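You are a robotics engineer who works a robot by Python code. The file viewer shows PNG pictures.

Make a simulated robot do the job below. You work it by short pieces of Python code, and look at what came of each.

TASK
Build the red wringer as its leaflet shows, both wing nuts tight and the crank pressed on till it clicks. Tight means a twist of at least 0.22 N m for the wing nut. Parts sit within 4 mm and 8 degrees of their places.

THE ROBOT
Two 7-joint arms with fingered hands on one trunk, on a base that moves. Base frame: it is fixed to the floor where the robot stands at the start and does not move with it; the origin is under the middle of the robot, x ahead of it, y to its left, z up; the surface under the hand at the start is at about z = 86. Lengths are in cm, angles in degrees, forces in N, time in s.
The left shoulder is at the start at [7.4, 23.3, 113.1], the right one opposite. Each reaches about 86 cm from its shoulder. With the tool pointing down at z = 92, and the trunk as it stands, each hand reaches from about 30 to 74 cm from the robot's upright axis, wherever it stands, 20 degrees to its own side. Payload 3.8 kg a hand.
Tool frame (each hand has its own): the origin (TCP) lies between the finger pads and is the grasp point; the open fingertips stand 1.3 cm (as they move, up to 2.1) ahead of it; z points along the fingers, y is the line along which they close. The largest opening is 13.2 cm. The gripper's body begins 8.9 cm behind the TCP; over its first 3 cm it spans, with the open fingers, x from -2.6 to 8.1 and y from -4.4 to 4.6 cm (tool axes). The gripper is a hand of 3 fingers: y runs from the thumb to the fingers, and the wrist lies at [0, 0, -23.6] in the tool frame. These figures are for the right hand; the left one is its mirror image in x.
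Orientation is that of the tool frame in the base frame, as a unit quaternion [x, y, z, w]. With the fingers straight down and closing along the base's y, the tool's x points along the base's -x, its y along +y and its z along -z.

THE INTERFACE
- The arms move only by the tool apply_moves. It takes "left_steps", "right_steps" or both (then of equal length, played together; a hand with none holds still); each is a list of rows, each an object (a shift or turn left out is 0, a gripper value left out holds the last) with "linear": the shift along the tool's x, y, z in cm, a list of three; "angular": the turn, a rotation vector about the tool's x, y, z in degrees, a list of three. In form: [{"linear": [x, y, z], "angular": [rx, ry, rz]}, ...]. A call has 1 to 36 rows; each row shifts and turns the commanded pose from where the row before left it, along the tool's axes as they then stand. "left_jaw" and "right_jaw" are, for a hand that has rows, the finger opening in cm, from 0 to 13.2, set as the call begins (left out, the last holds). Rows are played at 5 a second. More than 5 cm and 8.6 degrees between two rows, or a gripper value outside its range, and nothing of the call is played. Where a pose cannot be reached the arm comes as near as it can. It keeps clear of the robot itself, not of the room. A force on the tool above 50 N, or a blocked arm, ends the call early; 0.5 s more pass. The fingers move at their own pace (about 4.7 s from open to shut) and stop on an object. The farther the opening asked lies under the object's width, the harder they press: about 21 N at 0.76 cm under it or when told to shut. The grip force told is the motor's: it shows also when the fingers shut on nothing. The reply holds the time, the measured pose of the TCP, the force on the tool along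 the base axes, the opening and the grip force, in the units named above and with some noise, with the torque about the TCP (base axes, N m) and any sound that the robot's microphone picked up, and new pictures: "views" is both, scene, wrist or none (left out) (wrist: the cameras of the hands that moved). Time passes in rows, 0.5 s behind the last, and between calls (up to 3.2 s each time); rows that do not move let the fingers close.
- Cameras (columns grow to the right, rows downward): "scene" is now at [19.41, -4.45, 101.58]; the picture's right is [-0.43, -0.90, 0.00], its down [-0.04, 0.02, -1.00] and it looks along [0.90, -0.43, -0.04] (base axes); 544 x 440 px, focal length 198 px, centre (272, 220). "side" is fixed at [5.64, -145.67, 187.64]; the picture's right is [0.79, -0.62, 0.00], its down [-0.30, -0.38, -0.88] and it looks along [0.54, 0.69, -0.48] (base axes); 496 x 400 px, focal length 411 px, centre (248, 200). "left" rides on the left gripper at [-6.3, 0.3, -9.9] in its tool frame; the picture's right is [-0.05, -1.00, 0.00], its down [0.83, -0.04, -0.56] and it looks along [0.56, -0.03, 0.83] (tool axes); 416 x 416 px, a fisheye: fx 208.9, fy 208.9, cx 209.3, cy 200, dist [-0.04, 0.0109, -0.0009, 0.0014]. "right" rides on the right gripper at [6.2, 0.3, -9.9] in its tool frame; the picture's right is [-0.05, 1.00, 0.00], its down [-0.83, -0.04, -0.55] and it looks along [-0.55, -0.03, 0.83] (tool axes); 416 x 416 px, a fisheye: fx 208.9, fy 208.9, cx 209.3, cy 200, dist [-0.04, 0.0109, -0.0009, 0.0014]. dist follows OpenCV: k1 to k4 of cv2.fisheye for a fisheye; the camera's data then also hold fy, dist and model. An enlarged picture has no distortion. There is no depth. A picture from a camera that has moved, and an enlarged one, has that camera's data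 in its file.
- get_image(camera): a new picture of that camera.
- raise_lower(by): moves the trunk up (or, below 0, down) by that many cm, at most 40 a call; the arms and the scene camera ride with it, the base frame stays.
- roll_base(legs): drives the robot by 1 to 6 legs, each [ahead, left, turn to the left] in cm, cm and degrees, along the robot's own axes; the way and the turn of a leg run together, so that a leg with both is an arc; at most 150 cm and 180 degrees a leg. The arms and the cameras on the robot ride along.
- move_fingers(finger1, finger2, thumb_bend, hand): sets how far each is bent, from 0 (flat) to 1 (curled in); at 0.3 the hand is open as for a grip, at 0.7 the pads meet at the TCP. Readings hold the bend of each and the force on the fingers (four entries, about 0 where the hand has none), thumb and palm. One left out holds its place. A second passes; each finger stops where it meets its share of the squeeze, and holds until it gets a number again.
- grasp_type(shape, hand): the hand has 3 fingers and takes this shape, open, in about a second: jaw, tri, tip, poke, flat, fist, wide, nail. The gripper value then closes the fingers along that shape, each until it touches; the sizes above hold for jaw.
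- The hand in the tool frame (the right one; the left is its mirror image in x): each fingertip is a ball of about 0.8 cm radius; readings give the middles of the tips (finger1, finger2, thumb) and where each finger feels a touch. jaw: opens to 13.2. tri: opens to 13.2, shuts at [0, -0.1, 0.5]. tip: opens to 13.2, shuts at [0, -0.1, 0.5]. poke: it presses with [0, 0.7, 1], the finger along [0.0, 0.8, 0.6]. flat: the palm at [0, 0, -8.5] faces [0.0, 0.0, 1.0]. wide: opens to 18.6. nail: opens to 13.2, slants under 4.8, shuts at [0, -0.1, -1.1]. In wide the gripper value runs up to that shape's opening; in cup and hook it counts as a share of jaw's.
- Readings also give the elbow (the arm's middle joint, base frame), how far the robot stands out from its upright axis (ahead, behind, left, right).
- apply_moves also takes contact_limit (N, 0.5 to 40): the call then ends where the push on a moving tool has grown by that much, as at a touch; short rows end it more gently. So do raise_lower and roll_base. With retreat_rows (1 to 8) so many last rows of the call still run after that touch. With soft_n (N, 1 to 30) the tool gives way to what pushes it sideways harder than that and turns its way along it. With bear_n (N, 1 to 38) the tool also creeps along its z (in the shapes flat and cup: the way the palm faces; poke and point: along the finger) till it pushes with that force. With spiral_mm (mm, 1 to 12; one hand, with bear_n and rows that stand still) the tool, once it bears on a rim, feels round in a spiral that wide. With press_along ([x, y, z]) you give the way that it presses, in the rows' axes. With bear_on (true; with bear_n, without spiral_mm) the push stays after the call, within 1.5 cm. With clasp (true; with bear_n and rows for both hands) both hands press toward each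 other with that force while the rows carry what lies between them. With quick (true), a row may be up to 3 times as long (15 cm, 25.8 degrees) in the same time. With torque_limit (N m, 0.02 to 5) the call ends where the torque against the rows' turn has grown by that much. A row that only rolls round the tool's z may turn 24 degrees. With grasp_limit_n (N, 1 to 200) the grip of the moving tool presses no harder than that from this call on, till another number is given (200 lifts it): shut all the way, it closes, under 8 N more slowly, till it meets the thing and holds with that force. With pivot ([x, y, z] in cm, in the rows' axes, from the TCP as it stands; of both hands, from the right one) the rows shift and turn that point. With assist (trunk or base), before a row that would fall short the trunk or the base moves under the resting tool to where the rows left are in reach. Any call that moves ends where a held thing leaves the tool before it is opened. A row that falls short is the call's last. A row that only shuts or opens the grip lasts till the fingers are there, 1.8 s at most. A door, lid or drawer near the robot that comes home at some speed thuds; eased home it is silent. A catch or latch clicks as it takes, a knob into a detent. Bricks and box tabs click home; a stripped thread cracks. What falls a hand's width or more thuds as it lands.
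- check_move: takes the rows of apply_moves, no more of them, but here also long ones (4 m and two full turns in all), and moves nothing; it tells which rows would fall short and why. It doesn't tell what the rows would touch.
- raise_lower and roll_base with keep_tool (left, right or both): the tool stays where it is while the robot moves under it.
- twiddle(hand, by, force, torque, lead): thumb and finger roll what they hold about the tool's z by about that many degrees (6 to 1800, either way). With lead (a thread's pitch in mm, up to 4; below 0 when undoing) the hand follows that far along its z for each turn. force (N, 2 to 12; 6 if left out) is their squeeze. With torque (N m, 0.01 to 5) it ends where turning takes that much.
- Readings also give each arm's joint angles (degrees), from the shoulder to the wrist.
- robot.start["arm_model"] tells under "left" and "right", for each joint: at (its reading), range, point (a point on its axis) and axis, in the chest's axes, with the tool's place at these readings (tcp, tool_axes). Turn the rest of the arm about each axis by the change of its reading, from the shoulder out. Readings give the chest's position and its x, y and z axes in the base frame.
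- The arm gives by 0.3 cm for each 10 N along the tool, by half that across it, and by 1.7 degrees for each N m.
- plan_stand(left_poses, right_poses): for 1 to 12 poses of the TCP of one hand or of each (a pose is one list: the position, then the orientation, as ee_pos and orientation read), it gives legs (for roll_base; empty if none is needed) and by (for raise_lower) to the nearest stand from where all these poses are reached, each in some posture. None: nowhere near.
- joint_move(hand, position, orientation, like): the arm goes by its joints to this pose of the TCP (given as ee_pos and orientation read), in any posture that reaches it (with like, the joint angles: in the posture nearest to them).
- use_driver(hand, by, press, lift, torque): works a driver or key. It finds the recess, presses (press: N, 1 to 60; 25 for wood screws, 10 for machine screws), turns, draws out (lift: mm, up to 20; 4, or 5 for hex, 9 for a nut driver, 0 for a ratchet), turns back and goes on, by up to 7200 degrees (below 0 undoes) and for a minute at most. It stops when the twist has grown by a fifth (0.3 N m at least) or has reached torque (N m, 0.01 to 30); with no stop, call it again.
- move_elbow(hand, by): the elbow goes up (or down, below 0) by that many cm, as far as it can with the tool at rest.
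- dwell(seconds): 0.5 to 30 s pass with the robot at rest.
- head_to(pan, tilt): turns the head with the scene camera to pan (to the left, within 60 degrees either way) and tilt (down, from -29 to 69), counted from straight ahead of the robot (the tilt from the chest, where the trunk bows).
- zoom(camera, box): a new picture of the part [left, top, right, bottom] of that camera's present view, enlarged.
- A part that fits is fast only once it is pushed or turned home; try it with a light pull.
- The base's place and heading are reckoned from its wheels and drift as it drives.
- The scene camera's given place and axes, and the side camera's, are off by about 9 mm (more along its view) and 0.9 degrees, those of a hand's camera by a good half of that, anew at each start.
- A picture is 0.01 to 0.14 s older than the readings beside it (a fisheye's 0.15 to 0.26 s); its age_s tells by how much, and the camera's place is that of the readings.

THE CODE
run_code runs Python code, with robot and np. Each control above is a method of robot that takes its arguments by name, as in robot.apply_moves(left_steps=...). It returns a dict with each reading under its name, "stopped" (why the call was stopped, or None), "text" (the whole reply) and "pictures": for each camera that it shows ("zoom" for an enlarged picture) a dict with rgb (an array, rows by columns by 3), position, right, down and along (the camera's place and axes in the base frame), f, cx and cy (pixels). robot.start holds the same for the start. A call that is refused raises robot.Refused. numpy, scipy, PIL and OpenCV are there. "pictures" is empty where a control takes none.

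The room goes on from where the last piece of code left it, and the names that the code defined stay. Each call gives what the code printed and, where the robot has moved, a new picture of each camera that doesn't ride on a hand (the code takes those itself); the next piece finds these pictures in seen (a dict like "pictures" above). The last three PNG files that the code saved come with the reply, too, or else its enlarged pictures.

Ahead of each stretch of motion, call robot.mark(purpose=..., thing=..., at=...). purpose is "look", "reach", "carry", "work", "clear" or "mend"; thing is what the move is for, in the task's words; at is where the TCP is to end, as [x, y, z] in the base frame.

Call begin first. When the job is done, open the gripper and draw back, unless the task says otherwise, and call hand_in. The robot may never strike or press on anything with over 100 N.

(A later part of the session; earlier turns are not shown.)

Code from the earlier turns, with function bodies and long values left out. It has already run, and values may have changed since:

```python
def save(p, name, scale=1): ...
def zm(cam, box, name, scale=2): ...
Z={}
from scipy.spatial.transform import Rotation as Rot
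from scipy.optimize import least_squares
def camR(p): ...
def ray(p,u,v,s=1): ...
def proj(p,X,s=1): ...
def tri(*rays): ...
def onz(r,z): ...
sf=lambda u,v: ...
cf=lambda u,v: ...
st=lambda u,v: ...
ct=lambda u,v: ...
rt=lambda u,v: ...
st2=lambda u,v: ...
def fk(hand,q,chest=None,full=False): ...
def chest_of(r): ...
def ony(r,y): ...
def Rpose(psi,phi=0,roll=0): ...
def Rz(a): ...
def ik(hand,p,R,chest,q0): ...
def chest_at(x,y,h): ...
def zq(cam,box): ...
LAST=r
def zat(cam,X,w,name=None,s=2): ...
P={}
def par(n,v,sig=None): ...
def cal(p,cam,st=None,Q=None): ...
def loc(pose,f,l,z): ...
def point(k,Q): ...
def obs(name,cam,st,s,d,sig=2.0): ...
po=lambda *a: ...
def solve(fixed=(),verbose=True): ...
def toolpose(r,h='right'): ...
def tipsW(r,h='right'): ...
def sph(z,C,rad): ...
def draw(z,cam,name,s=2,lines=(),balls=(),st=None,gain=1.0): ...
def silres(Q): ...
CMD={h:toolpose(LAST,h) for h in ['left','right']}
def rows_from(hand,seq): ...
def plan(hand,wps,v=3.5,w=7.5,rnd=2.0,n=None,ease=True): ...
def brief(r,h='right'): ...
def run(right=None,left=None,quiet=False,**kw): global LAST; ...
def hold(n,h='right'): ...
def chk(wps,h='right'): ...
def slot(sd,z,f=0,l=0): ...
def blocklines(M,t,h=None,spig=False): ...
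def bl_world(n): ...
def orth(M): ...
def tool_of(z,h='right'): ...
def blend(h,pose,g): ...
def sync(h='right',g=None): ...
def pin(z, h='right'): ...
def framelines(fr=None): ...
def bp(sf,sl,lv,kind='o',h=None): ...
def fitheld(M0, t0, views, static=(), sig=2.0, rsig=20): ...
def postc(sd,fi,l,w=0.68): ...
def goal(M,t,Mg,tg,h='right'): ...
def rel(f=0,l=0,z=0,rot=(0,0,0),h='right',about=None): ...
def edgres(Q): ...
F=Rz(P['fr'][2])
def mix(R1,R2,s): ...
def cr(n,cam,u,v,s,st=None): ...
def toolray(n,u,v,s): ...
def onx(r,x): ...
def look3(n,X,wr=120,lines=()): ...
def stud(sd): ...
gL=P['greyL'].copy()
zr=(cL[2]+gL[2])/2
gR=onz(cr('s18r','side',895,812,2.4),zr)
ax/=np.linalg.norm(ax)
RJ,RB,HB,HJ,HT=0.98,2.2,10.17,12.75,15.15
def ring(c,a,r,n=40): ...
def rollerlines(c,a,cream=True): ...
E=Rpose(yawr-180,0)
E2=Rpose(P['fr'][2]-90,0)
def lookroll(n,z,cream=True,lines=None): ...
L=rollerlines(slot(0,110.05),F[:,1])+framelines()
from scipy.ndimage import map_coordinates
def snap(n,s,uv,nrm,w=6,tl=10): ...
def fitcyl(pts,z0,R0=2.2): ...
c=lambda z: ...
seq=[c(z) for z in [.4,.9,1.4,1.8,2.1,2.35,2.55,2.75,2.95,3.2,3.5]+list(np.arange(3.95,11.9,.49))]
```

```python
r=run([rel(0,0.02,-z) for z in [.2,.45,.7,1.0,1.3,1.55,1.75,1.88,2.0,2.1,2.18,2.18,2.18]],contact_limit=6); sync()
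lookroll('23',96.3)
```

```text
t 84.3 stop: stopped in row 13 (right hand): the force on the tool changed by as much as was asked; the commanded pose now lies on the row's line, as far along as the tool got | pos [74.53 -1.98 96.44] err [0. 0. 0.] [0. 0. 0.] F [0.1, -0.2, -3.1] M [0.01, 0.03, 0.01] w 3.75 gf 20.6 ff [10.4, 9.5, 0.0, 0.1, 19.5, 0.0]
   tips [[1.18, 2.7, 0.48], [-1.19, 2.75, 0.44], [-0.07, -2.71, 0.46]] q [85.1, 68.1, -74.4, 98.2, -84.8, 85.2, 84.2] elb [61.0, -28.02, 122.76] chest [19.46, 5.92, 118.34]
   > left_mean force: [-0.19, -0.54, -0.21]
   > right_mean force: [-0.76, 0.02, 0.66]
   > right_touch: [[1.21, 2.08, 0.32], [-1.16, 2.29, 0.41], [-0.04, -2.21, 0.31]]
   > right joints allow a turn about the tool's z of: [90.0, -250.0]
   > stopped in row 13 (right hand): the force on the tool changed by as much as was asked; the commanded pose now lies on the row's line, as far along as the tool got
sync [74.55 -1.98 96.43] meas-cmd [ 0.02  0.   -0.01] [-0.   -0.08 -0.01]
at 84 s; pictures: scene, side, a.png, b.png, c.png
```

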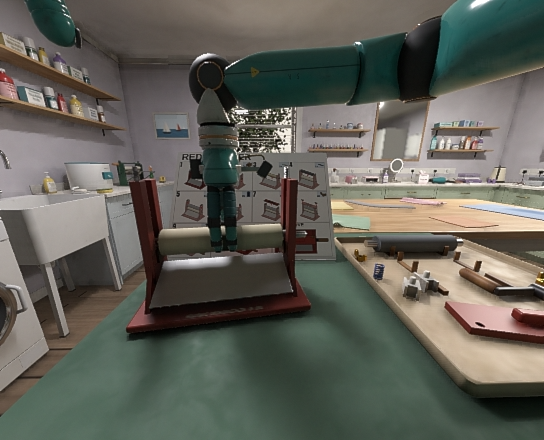

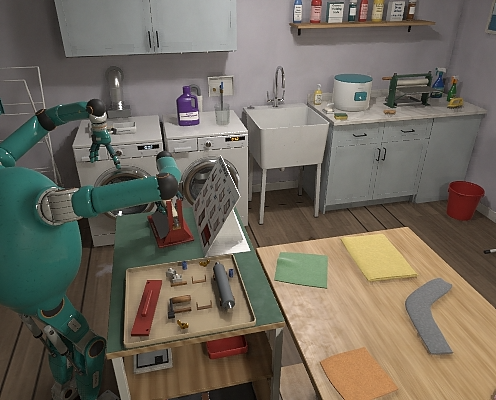

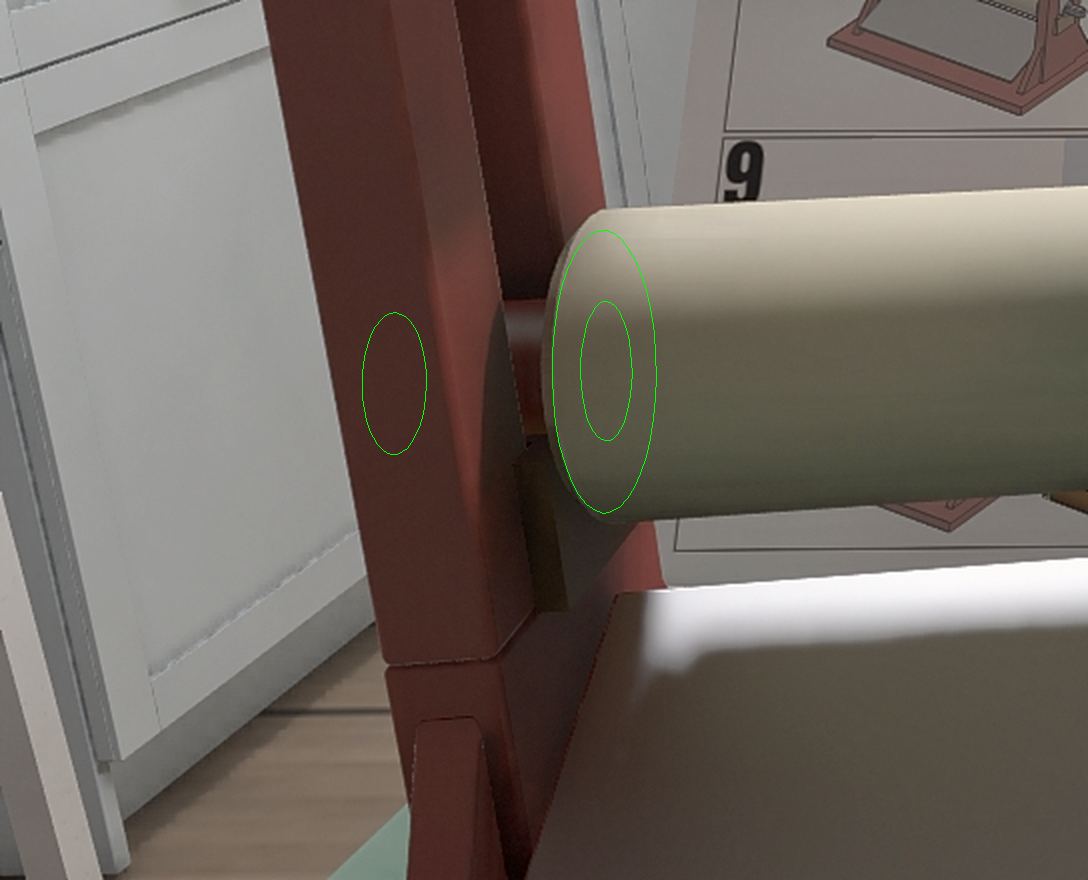

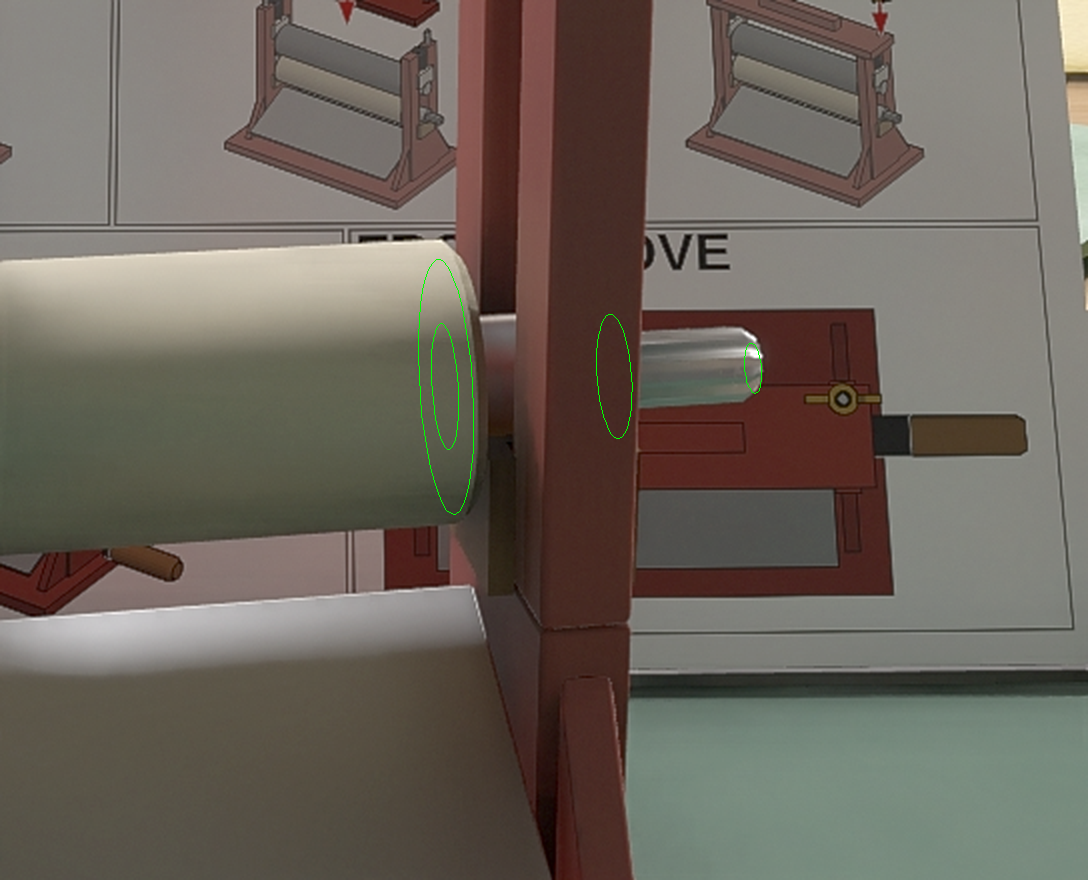

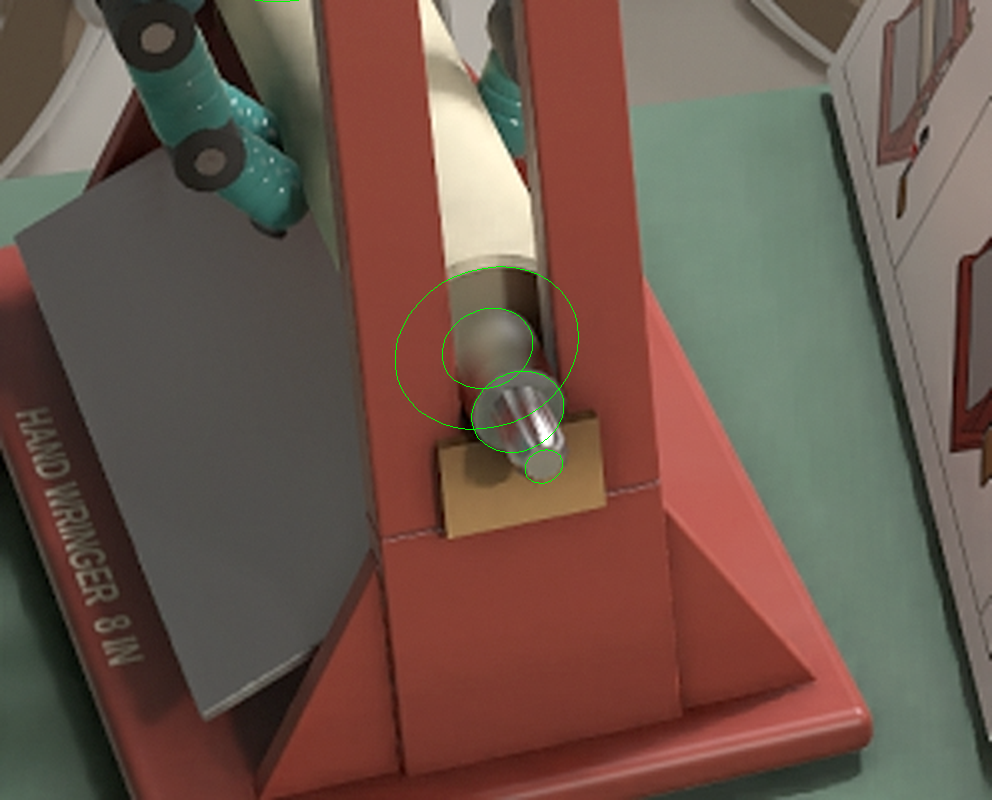

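```python
seatTCP=CMD['right']
HB,HJ,HT=10.2,12.88,15.15
robot.mark(purpose='clear',thing='cream roller',at=[float(v) for v in slot(0,113)])
r=run(hold(1),right_jaw=5.7,quiet=True)
gc=(gL+gR)/2; gc[2]=zr; p0,R0_=CMD['right']
g=gc+[0,0,0.15]+E@np.array([0.0,0.13,0]); print(g)
robot.mark(purpose='reach',thing='grey roller',at=[float(v) for v in g])
seq=plan('right',[(p0+[0,0,17.5],R0_),([71,-20,114],mix(R0_,E,.4)),(g+[0,1,14],E),(g+[0,0,4.5],E)],v=3.6,rnd=2.2)
print(len(seq),[np.round(s[0],1).tolist() for s in seq[:12]])
r=run(seq); sync()
Z['r24']=pin(robot.get_image(camera='right')['pictures']['right']); draw(Z['r24'],'right','a.png',2.5,lines=rollerlines(gc,ax,False)+[[gc+ax*s+[0,0,RB] for s in np.linspace(-10,10,30)]])
Z['r24_sp']=pin(zat('right',[75.5,-44,88.5],75)); draw(Z['r24_sp'],'right','b.png',2)
```

```text
[ 68.83 -50.36  89.16]
23 [[74.5, -2.0, 98.2], [74.5, -2.0, 101.8], [74.5, -2.0, 105.4], [74.5, -2.0, 109.0], [74.5, -2.3, 112.2], [74.1, -4.3, 113.8], [73.4, -7.7, 113.9], [72.7, -11.2, 114.0], [72.0, -14.7, 114.0], [71.4, -18.2, 113.9], [70.9, -21.7, 113.3], [70.6, -25.1, 112.1]]
t 90.5 stop: None | pos [ 68.88 -50.48  93.61] err [ 0.05 -0.12 -0.05] [-0.13 -0.22  0.13] F [-0.6, 0.3, 0.2] M [-0.01, -0.04, 0.0] w 5.68 gf 0.0 ff [0.1, 0.0, 0.0, 0.1, 0.1, 0.0]
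   tips [[1.18, 3.61, 0.51], [-1.17, 3.63, 0.46], [0.0, -3.8, 0.37]] q [68.7, 114.7, -95.9, 80.1, -61.3, 63.9, 17.4] elb [41.62, -43.82, 128.97] chest [19.47, 5.94, 118.32]
   > right joints allow a turn about the tool's z of: [150.0, -190.0]
sync [ 68.84 -50.43  93.61] meas-cmd [ 0.02 -0.14 -0.09] [-0.1  -0.29  0.03]
at 90 s; pictures: scene, side, a.png, b.png
```

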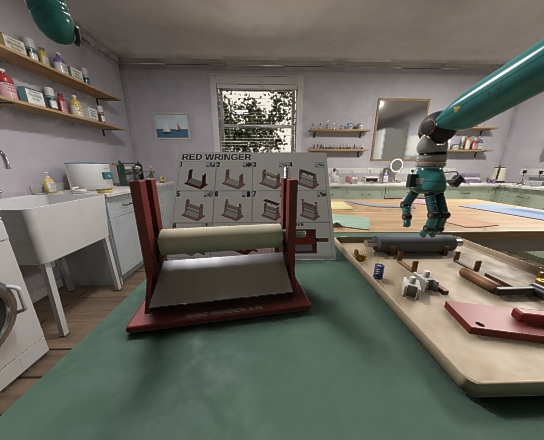

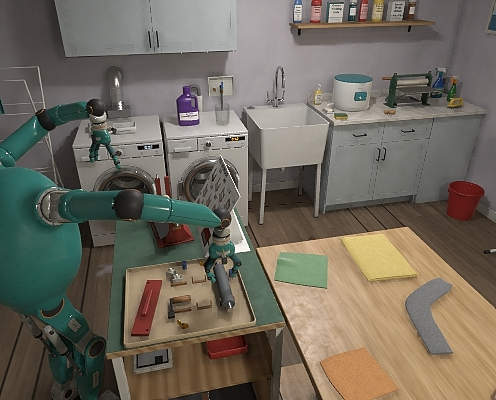

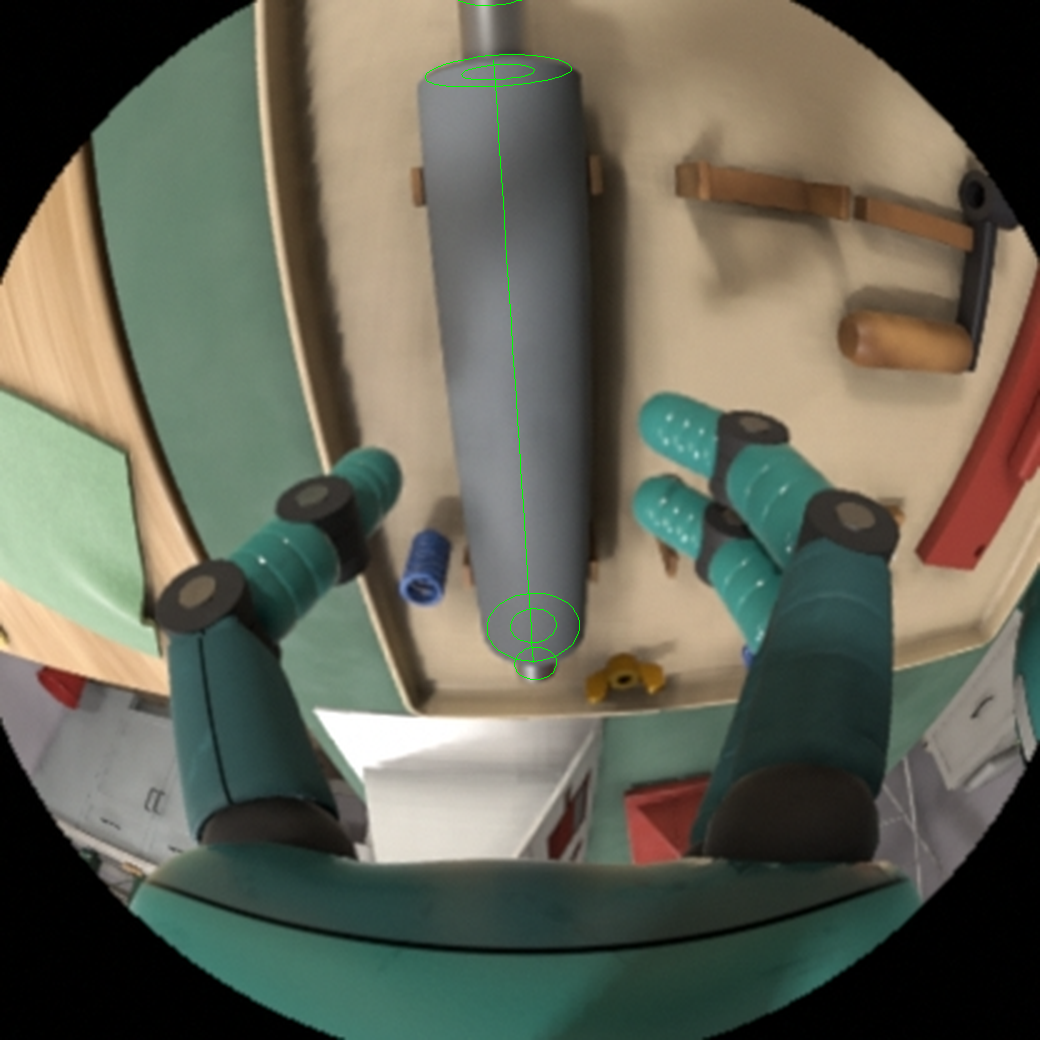

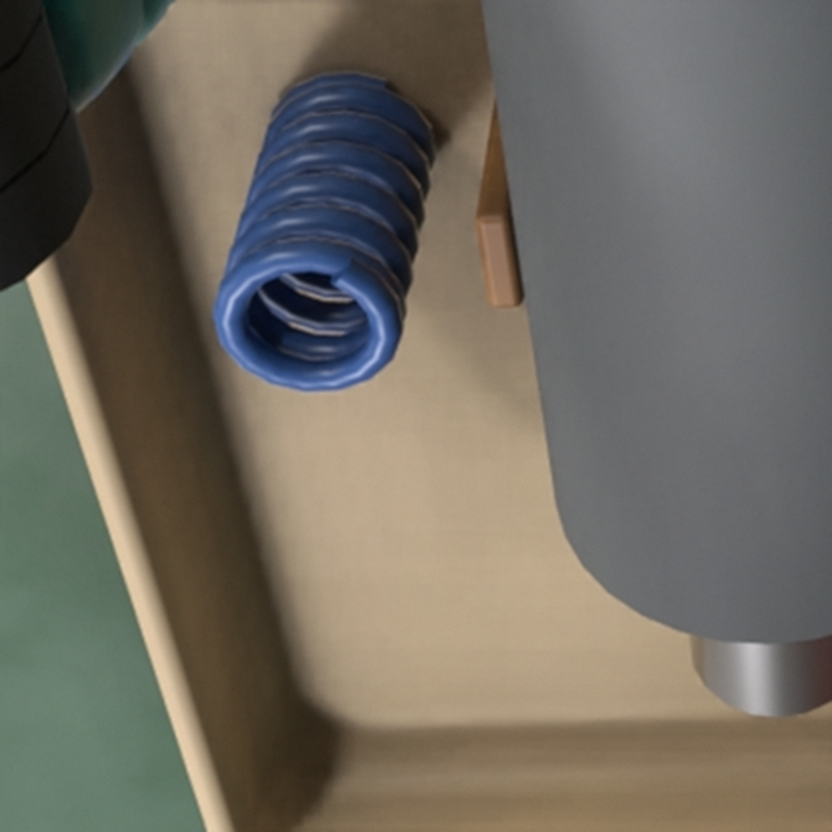

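```python
g=gc+[0,0,0.15]+E@np.array([0.0,0.06,0])
r=run(plan('right',[(g+[0,0,3.5],E),(g,E)],v=1.0,rnd=0),contact_limit=4,quiet=True); sync()
if not r['stopped']:
    r=run(hold(1),right_jaw=0,grasp_limit_n=200)
    if 3.5<r['right_grip_width']<4.3:
        robot.mark(purpose='carry',thing='grey roller',at=[float(v) for v in slot(0,100.8)])
        p0,R0_=CMD['right']; tg=slot(0,110.2,f=-.12,l=-.15); E3=Rot.from_rotvec(F[:,0]*np.radians(-.2)).as_matrix()@E2
        r=run(plan('right',[(p0+[0,0,9],R0_),([67,-38,113],mix(R0_,E3,.3)),(tg+[-1,-3,3.5],E3),(tg,E3)],v=2.8,rnd=2.0)); sync()
```

```text
sync [ 68.88 -50.37  89.14] meas-cmd [-0.01  0.06 -0.06] [0.14 0.15 0.1 ]
t 94.5 stop: None | pos [ 68.95 -50.42  89.04] err [ 0.07 -0.05 -0.1 ] [0.18 0.23 0.1 ] F [0.2, -0.1, -0.1] M [0.05, 0.05, -0.04] w 3.78 gf 21.1 ff [9.9, 10.0, 0.0, 0.1, 19.6, 0.0]
   tips [[1.2, 2.69, 0.54], [-1.24, 2.69, 0.58], [-0.06, -2.69, 0.47]] q [64.8, 110.4, -98.9, 78.2, -58.3, 57.6, 15.9] elb [43.95, -44.03, 127.43] chest [19.49, 5.93, 118.31]
   > left_mean force: [-0.03, 0.07, -0.08]
   > right_mean force: [0.01, 0.27, 0.06]
   > right_touch: [[1.14, 2.21, 0.38], [-1.25, 2.2, 0.44], [0.05, -2.25, 0.31]]
   > right joints allow a turn about the tool's z of: [150.0, -180.0]
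t 100.3 stop: None | pos [ 74.7   -1.7  110.31] err [0.13 0.02 0.11] [ 0.21  0.1  -0.17] F [-0.2, 1.2, -4.8] M [0.02, 0.03, 0.01] w 3.76 gf 20.9 ff [10.0, 10.0, 0.1, 0.1, 19.9, 0.0]
   tips [[1.2, 2.69, 0.54], [-1.24, 2.69, 0.58], [-0.06, -2.69, 0.47]] q [96.3, 69.0, -66.8, 92.3, -76.4, 100.9, 82.8] elb [60.19, -27.05, 127.66] chest [19.48, 5.91, 118.35]
   > right_touch: [[1.14, 2.15, 0.43], [-1.21, 2.23, 0.36], [-0.02, -2.17, 0.31]]
   > right joints allow a turn about the tool's z of: [90.0, -250.0]
sync [ 74.6   -1.74 110.23] meas-cmd [ 0.14 -0.07  0.12] [ 0.23  0.08 -0.31]
at 100 s; pictures: scene, side
```

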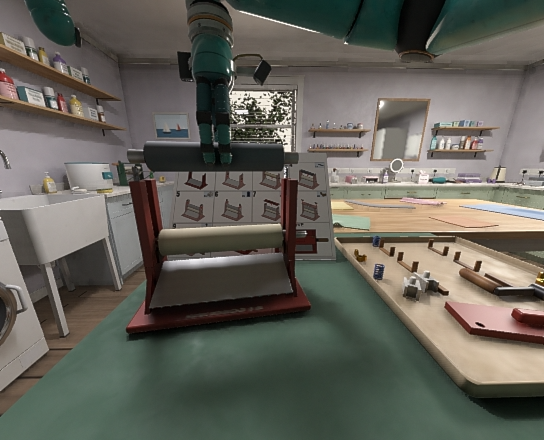

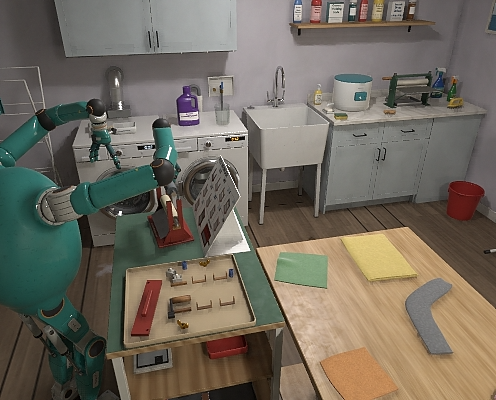

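```python
lookroll('25',110.1,False)
```

```text
at 100 s; pictures: a.png, b.png, c.png
```

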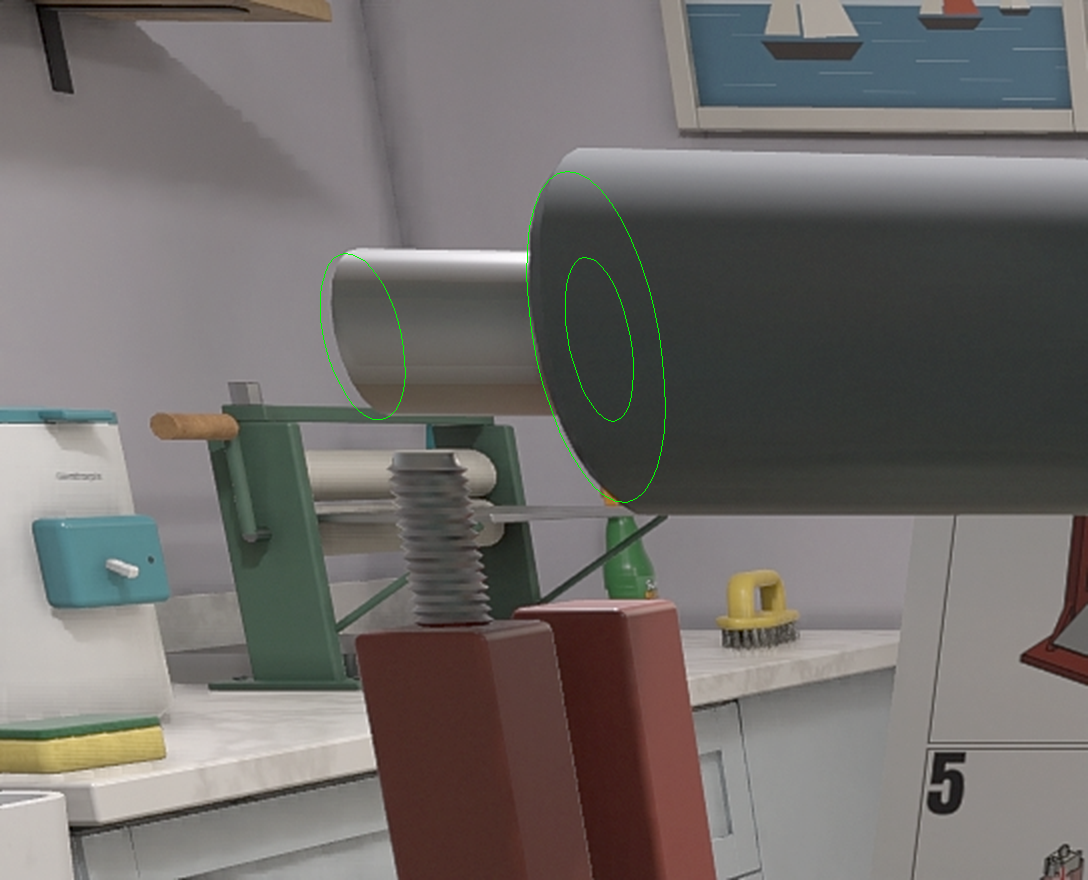

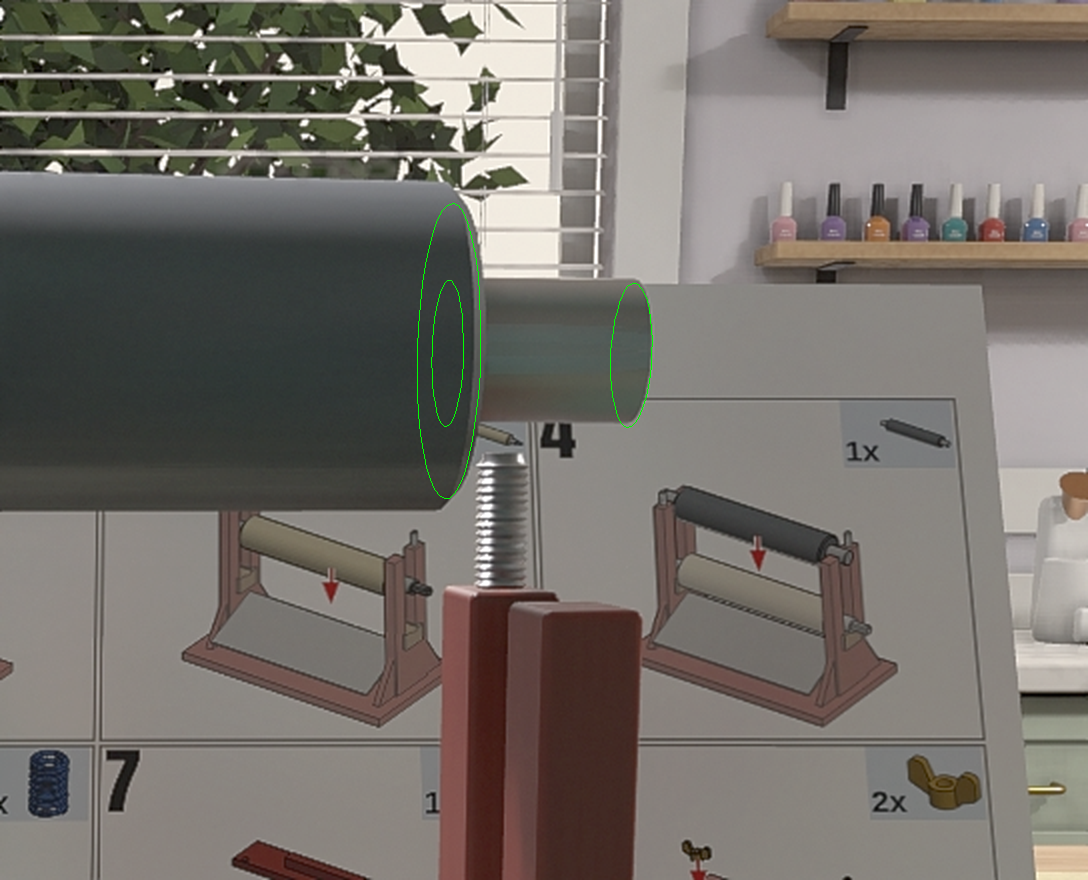

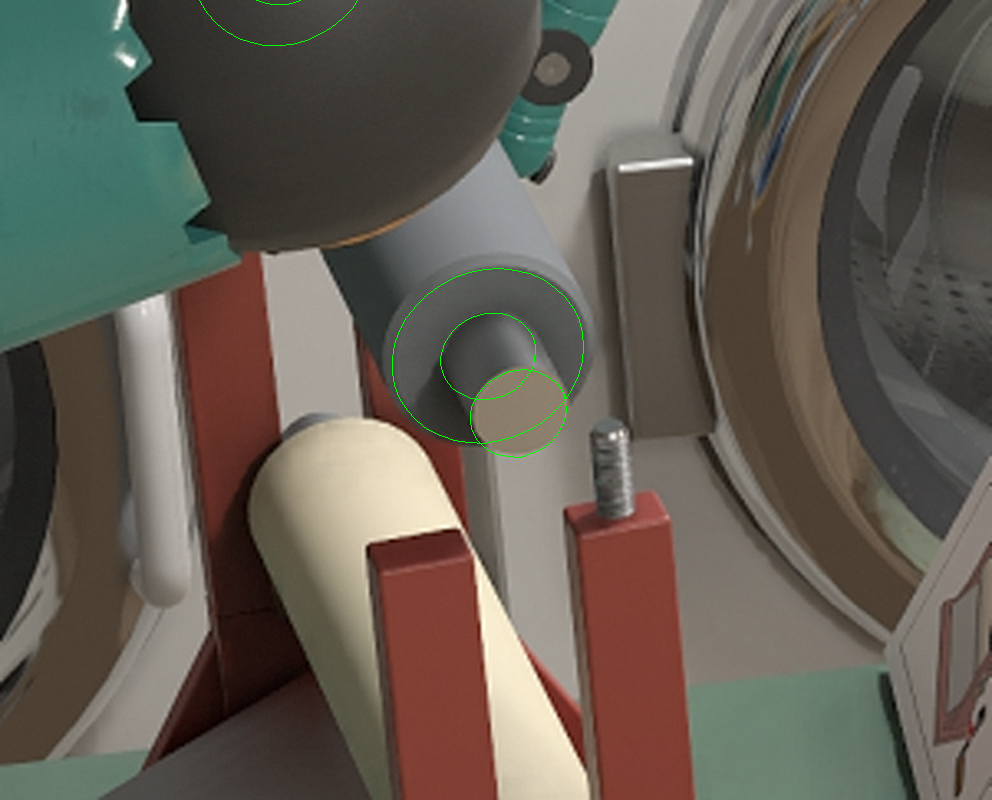

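```python
x=fitcyl([('cL25','scene',2,(640,150),(0,1)),('cL25','scene',2,(1040,159),(0,1)),('cL25','scene',2,(720,514),(0,1)),('cL25','scene',2,(900,514),(0,1)),('cR25','scene',2,(230,178),(0,1)),('cR25','scene',2,(50,510),(0,1)),('cR25','scene',2,(370,510),(0,1)),('cR25','scene',2,(340,180),(0,1)),
('s25','side',2,(332,270),(2,-1)),('s25','side',2,(350,306),(2,-1)),('s25','side',2,(507,156),(1.75,-1)),('s25','side',2,(545,222),(1.75,-1)),('s25','side',2,(577,280),(1.75,-1))],110.1)
```

```text
fL,zL,fR,zR,R [  0.15 110.16   0.06 110.17   2.2 ] sd [0.06 0.01 0.02 0.01 0.  ] res [ 0.    0.19 -0.06  0.23  0.4   0.2   0.02 -0.2  -0.18 -0.24 -0.17 -0.08 -0.12]
at 100 s; pictures: none, as the robot has not moved
```

```python
c=lambda z:rel(-.08,.06,-z,(0,0,.25))
seq=[c(z) for z in [.4,.9,1.4,1.8,2.1,2.35,2.55,2.75,2.95,3.2,3.5]+list(np.arange(3.95,8.5,.49))+[8.7,8.95,9.15,9.3,9.42,9.52,9.52,9.52]]
r=run(seq,contact_limit=4.5); sync()
lookroll('26',100.76,False)
```

```text
t 106.3 stop: None | pos [ 74.59  -1.62 100.88] err [0.05 0.04 0.17] [ 0.18  0.25 -0.02] F [-1.1, 0.5, -2.9] M [-0.01, -0.02, 0.03] w 3.7 gf 20.9 ff [9.8, 9.8, 0.0, 0.0, 19.1, 0.1]
   tips [[1.2, 2.69, 0.54], [-1.24, 2.69, 0.58], [-0.06, -2.74, 0.4]] q [86.8, 68.4, -69.4, 97.2, -82.7, 91.1, 83.8] elb [60.83, -27.95, 123.66] chest [19.45, 5.92, 118.35]
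   > left_mean force: [-0.33, -0.26, -0.24]
   > right_mean force: [-0.8, -0.26, -4.04]
   > right_touch: [[1.14, 2.21, 0.41], [-1.19, 2.24, 0.35], [-0.01, -2.24, 0.33]]
   > right joints allow a turn about the tool's z of: [90.0, -250.0]
sync [ 74.57  -1.66 100.75] meas-cmd [ 0.09 -0.01  0.16] [ 0.16  0.11 -0.09]
at 106 s; pictures: scene, side, a.png, b.png, c.png
```

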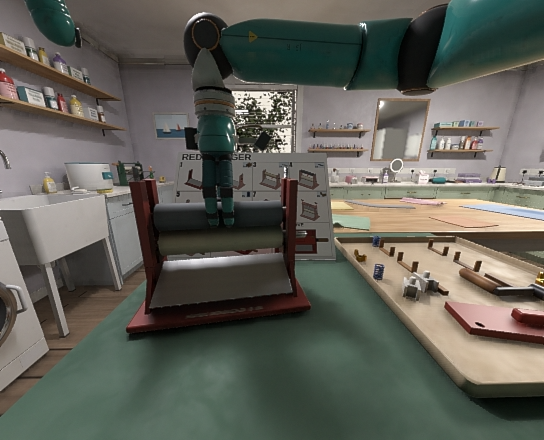

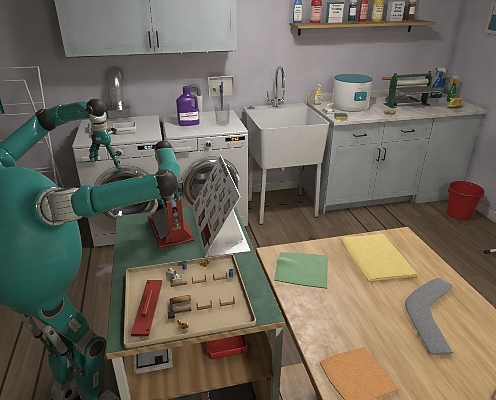

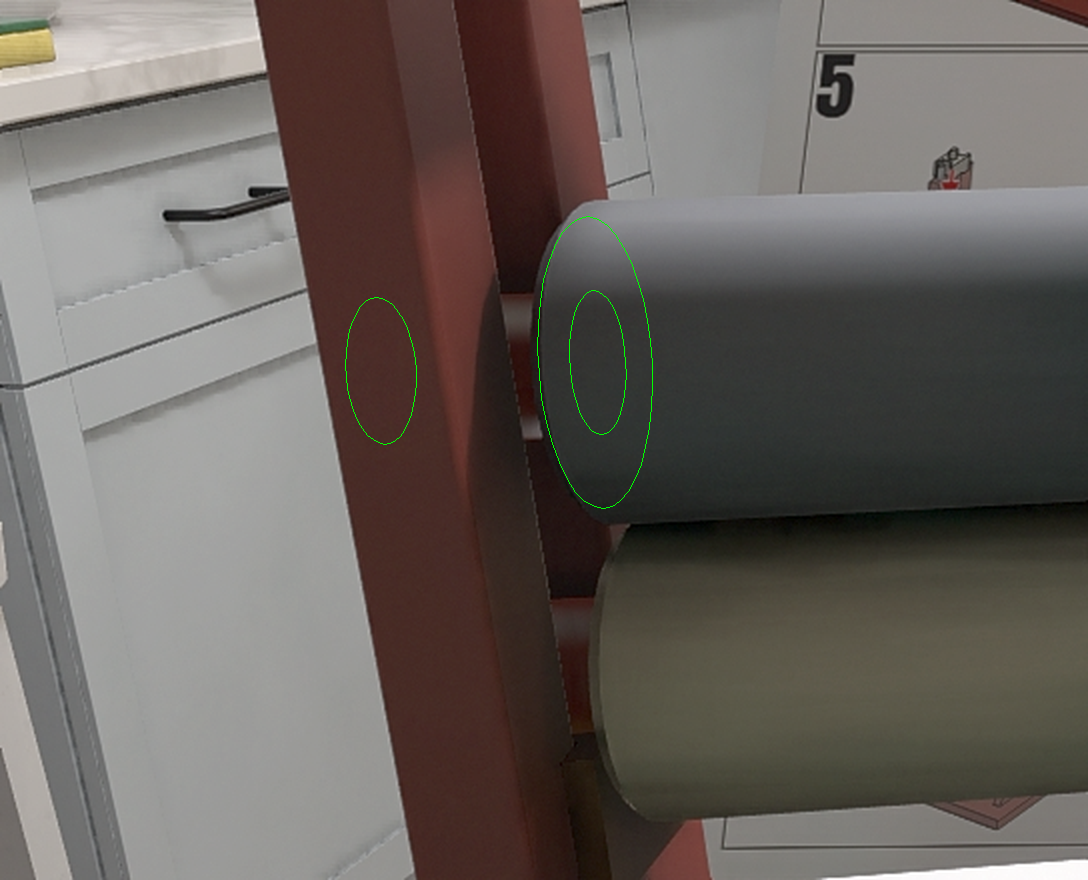

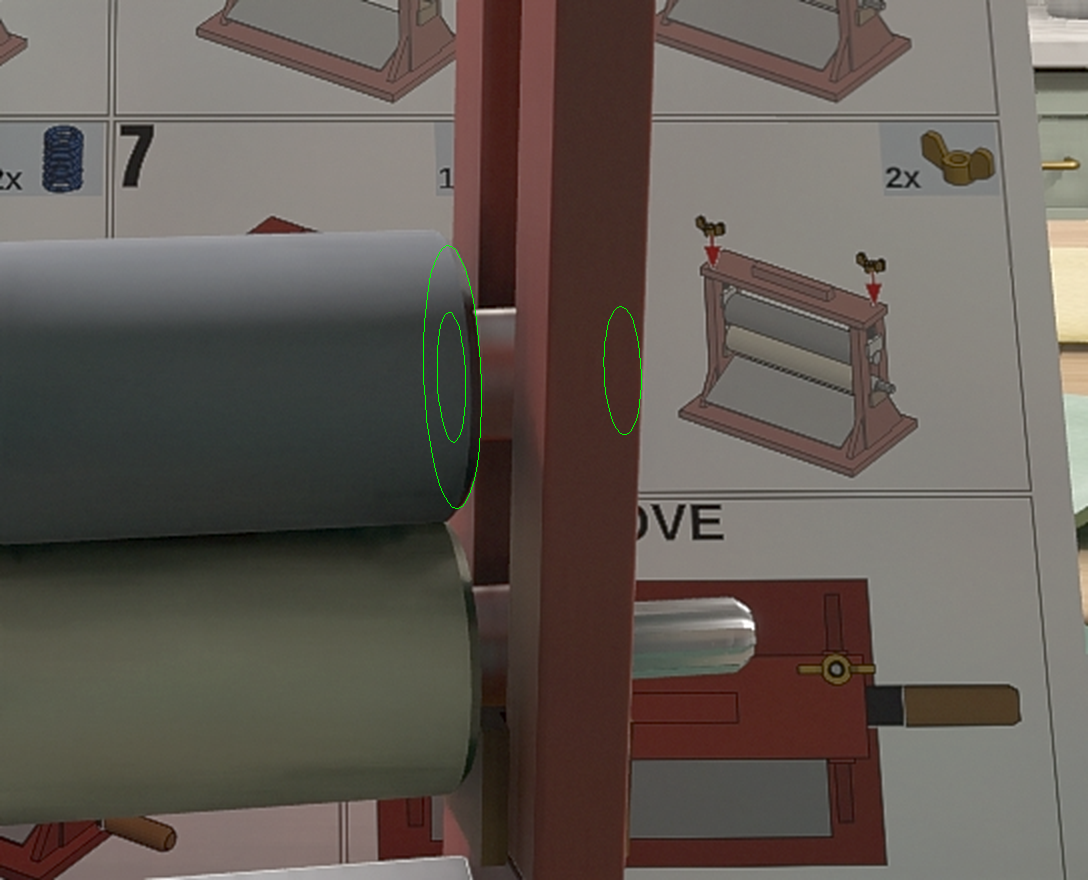

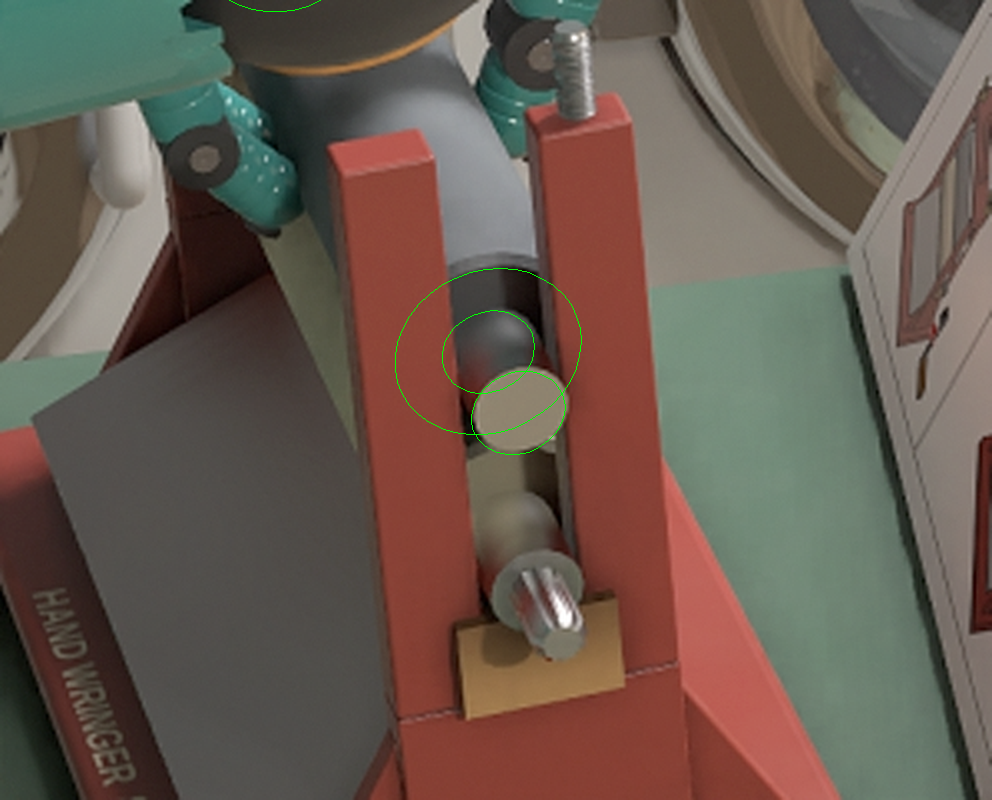

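```python
r=run([rel(0,-.08,0),rel(0,-.08,-.08)],quiet=True)
robot.mark(purpose='clear',thing='grey roller',at=[float(v) for v in slot(0,113)])
r=run(hold(1),right_jaw=5.3,quiet=True)
W1=Rpose(P['w1'][2]-5,0); g=loc(P['w1'],-0.2,0,P['z0'][0]+1.7+0.42); print(g)
p0,R0_=CMD['right']
r=run(plan('right',[(p0+[0,0,4],R0_)],v=2,ease=False),quiet=True)
robot.mark(purpose='reach',thing='first white block',at=[float(v) for v in g])
seq=plan('right',[(p0+[-2,0,13],R0_),([64,-17,113],mix(R0_,W1,.6)),(g+[0,1,12],W1),(g+[0,0,4],W1)],v=3.4,rnd=2.2)
print(len(seq),[np.round(s[0],1).tolist() for s in seq[:12]])
r=run(seq,right_jaw=3.3); sync()
```

```text
[ 58.22 -30.87  88.57]
18 [[74.2, -1.7, 106.3], [73.5, -1.8, 109.4], [72.7, -2.1, 112.2], [71.4, -3.8, 113.4], [69.9, -6.5, 113.5], [68.3, -9.4, 113.3], [66.7, -12.2, 113.2], [65.1, -15.0, 113.0], [63.8, -17.6, 112.0], [62.7, -20.0, 110.1], [61.7, -22.2, 108.0], [60.7, -24.4, 105.8]]
t 114.1 stop: None | pos [ 58.5  -30.83  92.66] err [0.28 0.04 0.09] [0.06 0.1  0.07] F [-0.6, 0.5, 0.1] M [0.02, -0.02, -0.01] w 3.35 gf 0.0 ff [0.0, 0.0, 0.0, 0.0, 0.0, 0.1]
   tips [[1.18, 2.41, 0.49], [-1.24, 2.46, 0.63], [-0.01, -2.54, 0.37]] q [66.6, 125.2, -87.5, 130.6, -82.7, 57.5, 9.8] elb [36.58, -44.39, 131.95] chest [19.46, 5.93, 118.33]
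   > right joints allow a turn about the tool's z of: [160.0, -180.0]
sync [ 58.28 -30.86  92.58] meas-cmd [0.22 0.05 0.05] [0.15 0.02 0.05]
at 114 s; pictures: scene, side
```

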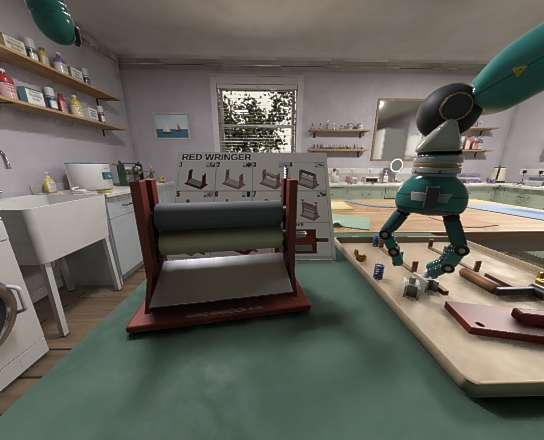

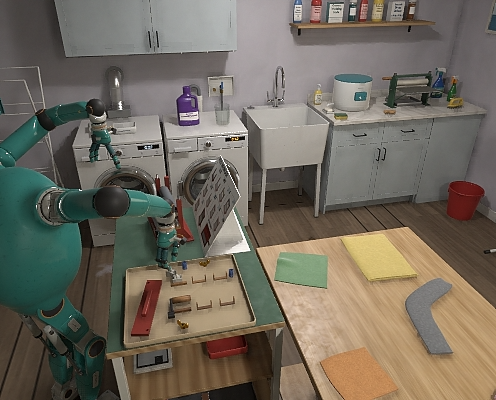

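```python
Z['r27']=pin(zat('right',g,130)); p,R=CMD['right']
draw(Z['r27'],'right','a.png',2.5,lines=bl_world('w1')+bl_world('w2')+[ring(t-[0,0,4]+[0,0,.5],[0,0,1],.77) for t in np.array(LAST['right_fingertips'])@R.T+p],gain=1.2)
```

```text
at 114 s; pictures: a.png
```

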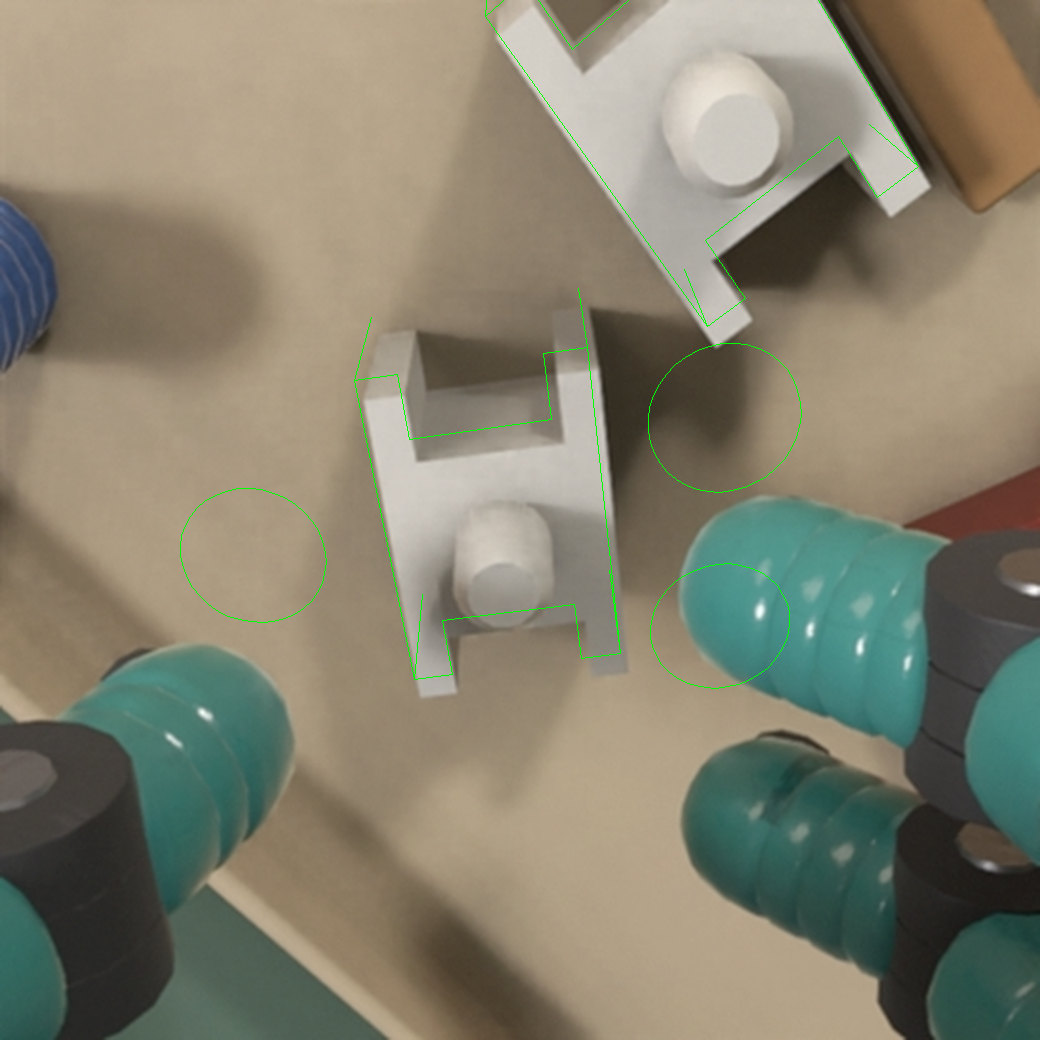

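```python
def handoff(n,s,pts,sig=2.0):
    zc=cal(Z[n],'right'); pc=Z[n]['tool'][0]
    def res(x):
        q=dict(zc); D=Rot.from_rotvec(np.radians(x[3:])).as_matrix(); R=D@camR(zc); q.update(position=D@(zc['position']-pc)+pc+x[:3],right=R[:,0],down=R[:,1],along=R[:,2])
        return np.r_[((np.atleast_2d(proj(q,np.array([p for p,_ in pts]),s))-np.array([u for _,u in pts]))/sig).ravel(),x[:3]/[.3,.3,.15],x[3:]/.2]
    s_=least_squares(res,np.zeros(6)); print('hand off',s_.x,'rms',np.sqrt((s_.fun[:-6]**2).mean())*sig); return s_.x[:3]
pk=lambda *k:point(k,P)
off=handoff('r27',2.5,[(pk('w1',1,1,'t'),(364,400)),(pk('w1',1,-1,'t'),(598,366)),(pk('w1',-1,1,'t'),(420,697)),(pk('w1',-1,-1,'t'),(628,672)),(pk('w1','sp'),(503,592)),(pk('w2',-1,1,'t'),(716,347)),(pk('w2',-1,-1,'t'),(931,186)),(pk('w2','sp'),(737,139)),(pk('w2',1,1,'t'),(496,37))])
g=loc(P['w1'],-0.2,0,P['z0'][0]+1.7+0.42)-off
r=run(plan('right',[(g+[0,0,2.8],W1),(g,W1)],v=.9,rnd=0),contact_limit=3,quiet=True)
Z['r28']=pin(zat('right',g,130)); draw(Z['r28'],'right','a.png',2,gain=1.2)
Z['c28']=zat('scene',g,91); draw(Z['c28'],'scene','b.png',1.5,gain=1.2); brief(r)
```

```text
hand off [ 0.13 -0.09 -0.15  0.01  0.01  0.09] rms 0.8149360230110333
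t 116.1 stop: None | pos [ 58.13 -30.85  88.67] err [ 0.04 -0.06 -0.04] [0.06 0.1  0.07] F [0.8, 0.6, 0.1] M [0.03, -0.03, 0.0] w 3.35 gf 0.1 ff [0.1, 0.1, 0.1, 0.0, 0.0, 0.1]
   tips [[1.18, 2.41, 0.49], [-1.24, 2.46, 0.63], [-0.01, -2.54, 0.37]] q [62.7, 120.9, -90.7, 129.7, -88.4, 51.3, 13.3] elb [38.86, -44.68, 130.9] chest [19.47, 5.93, 118.33]
   > right joints allow a turn about the tool's z of: [150.0, -180.0]
at 116 s; pictures: scene, side, a.png, b.png
```

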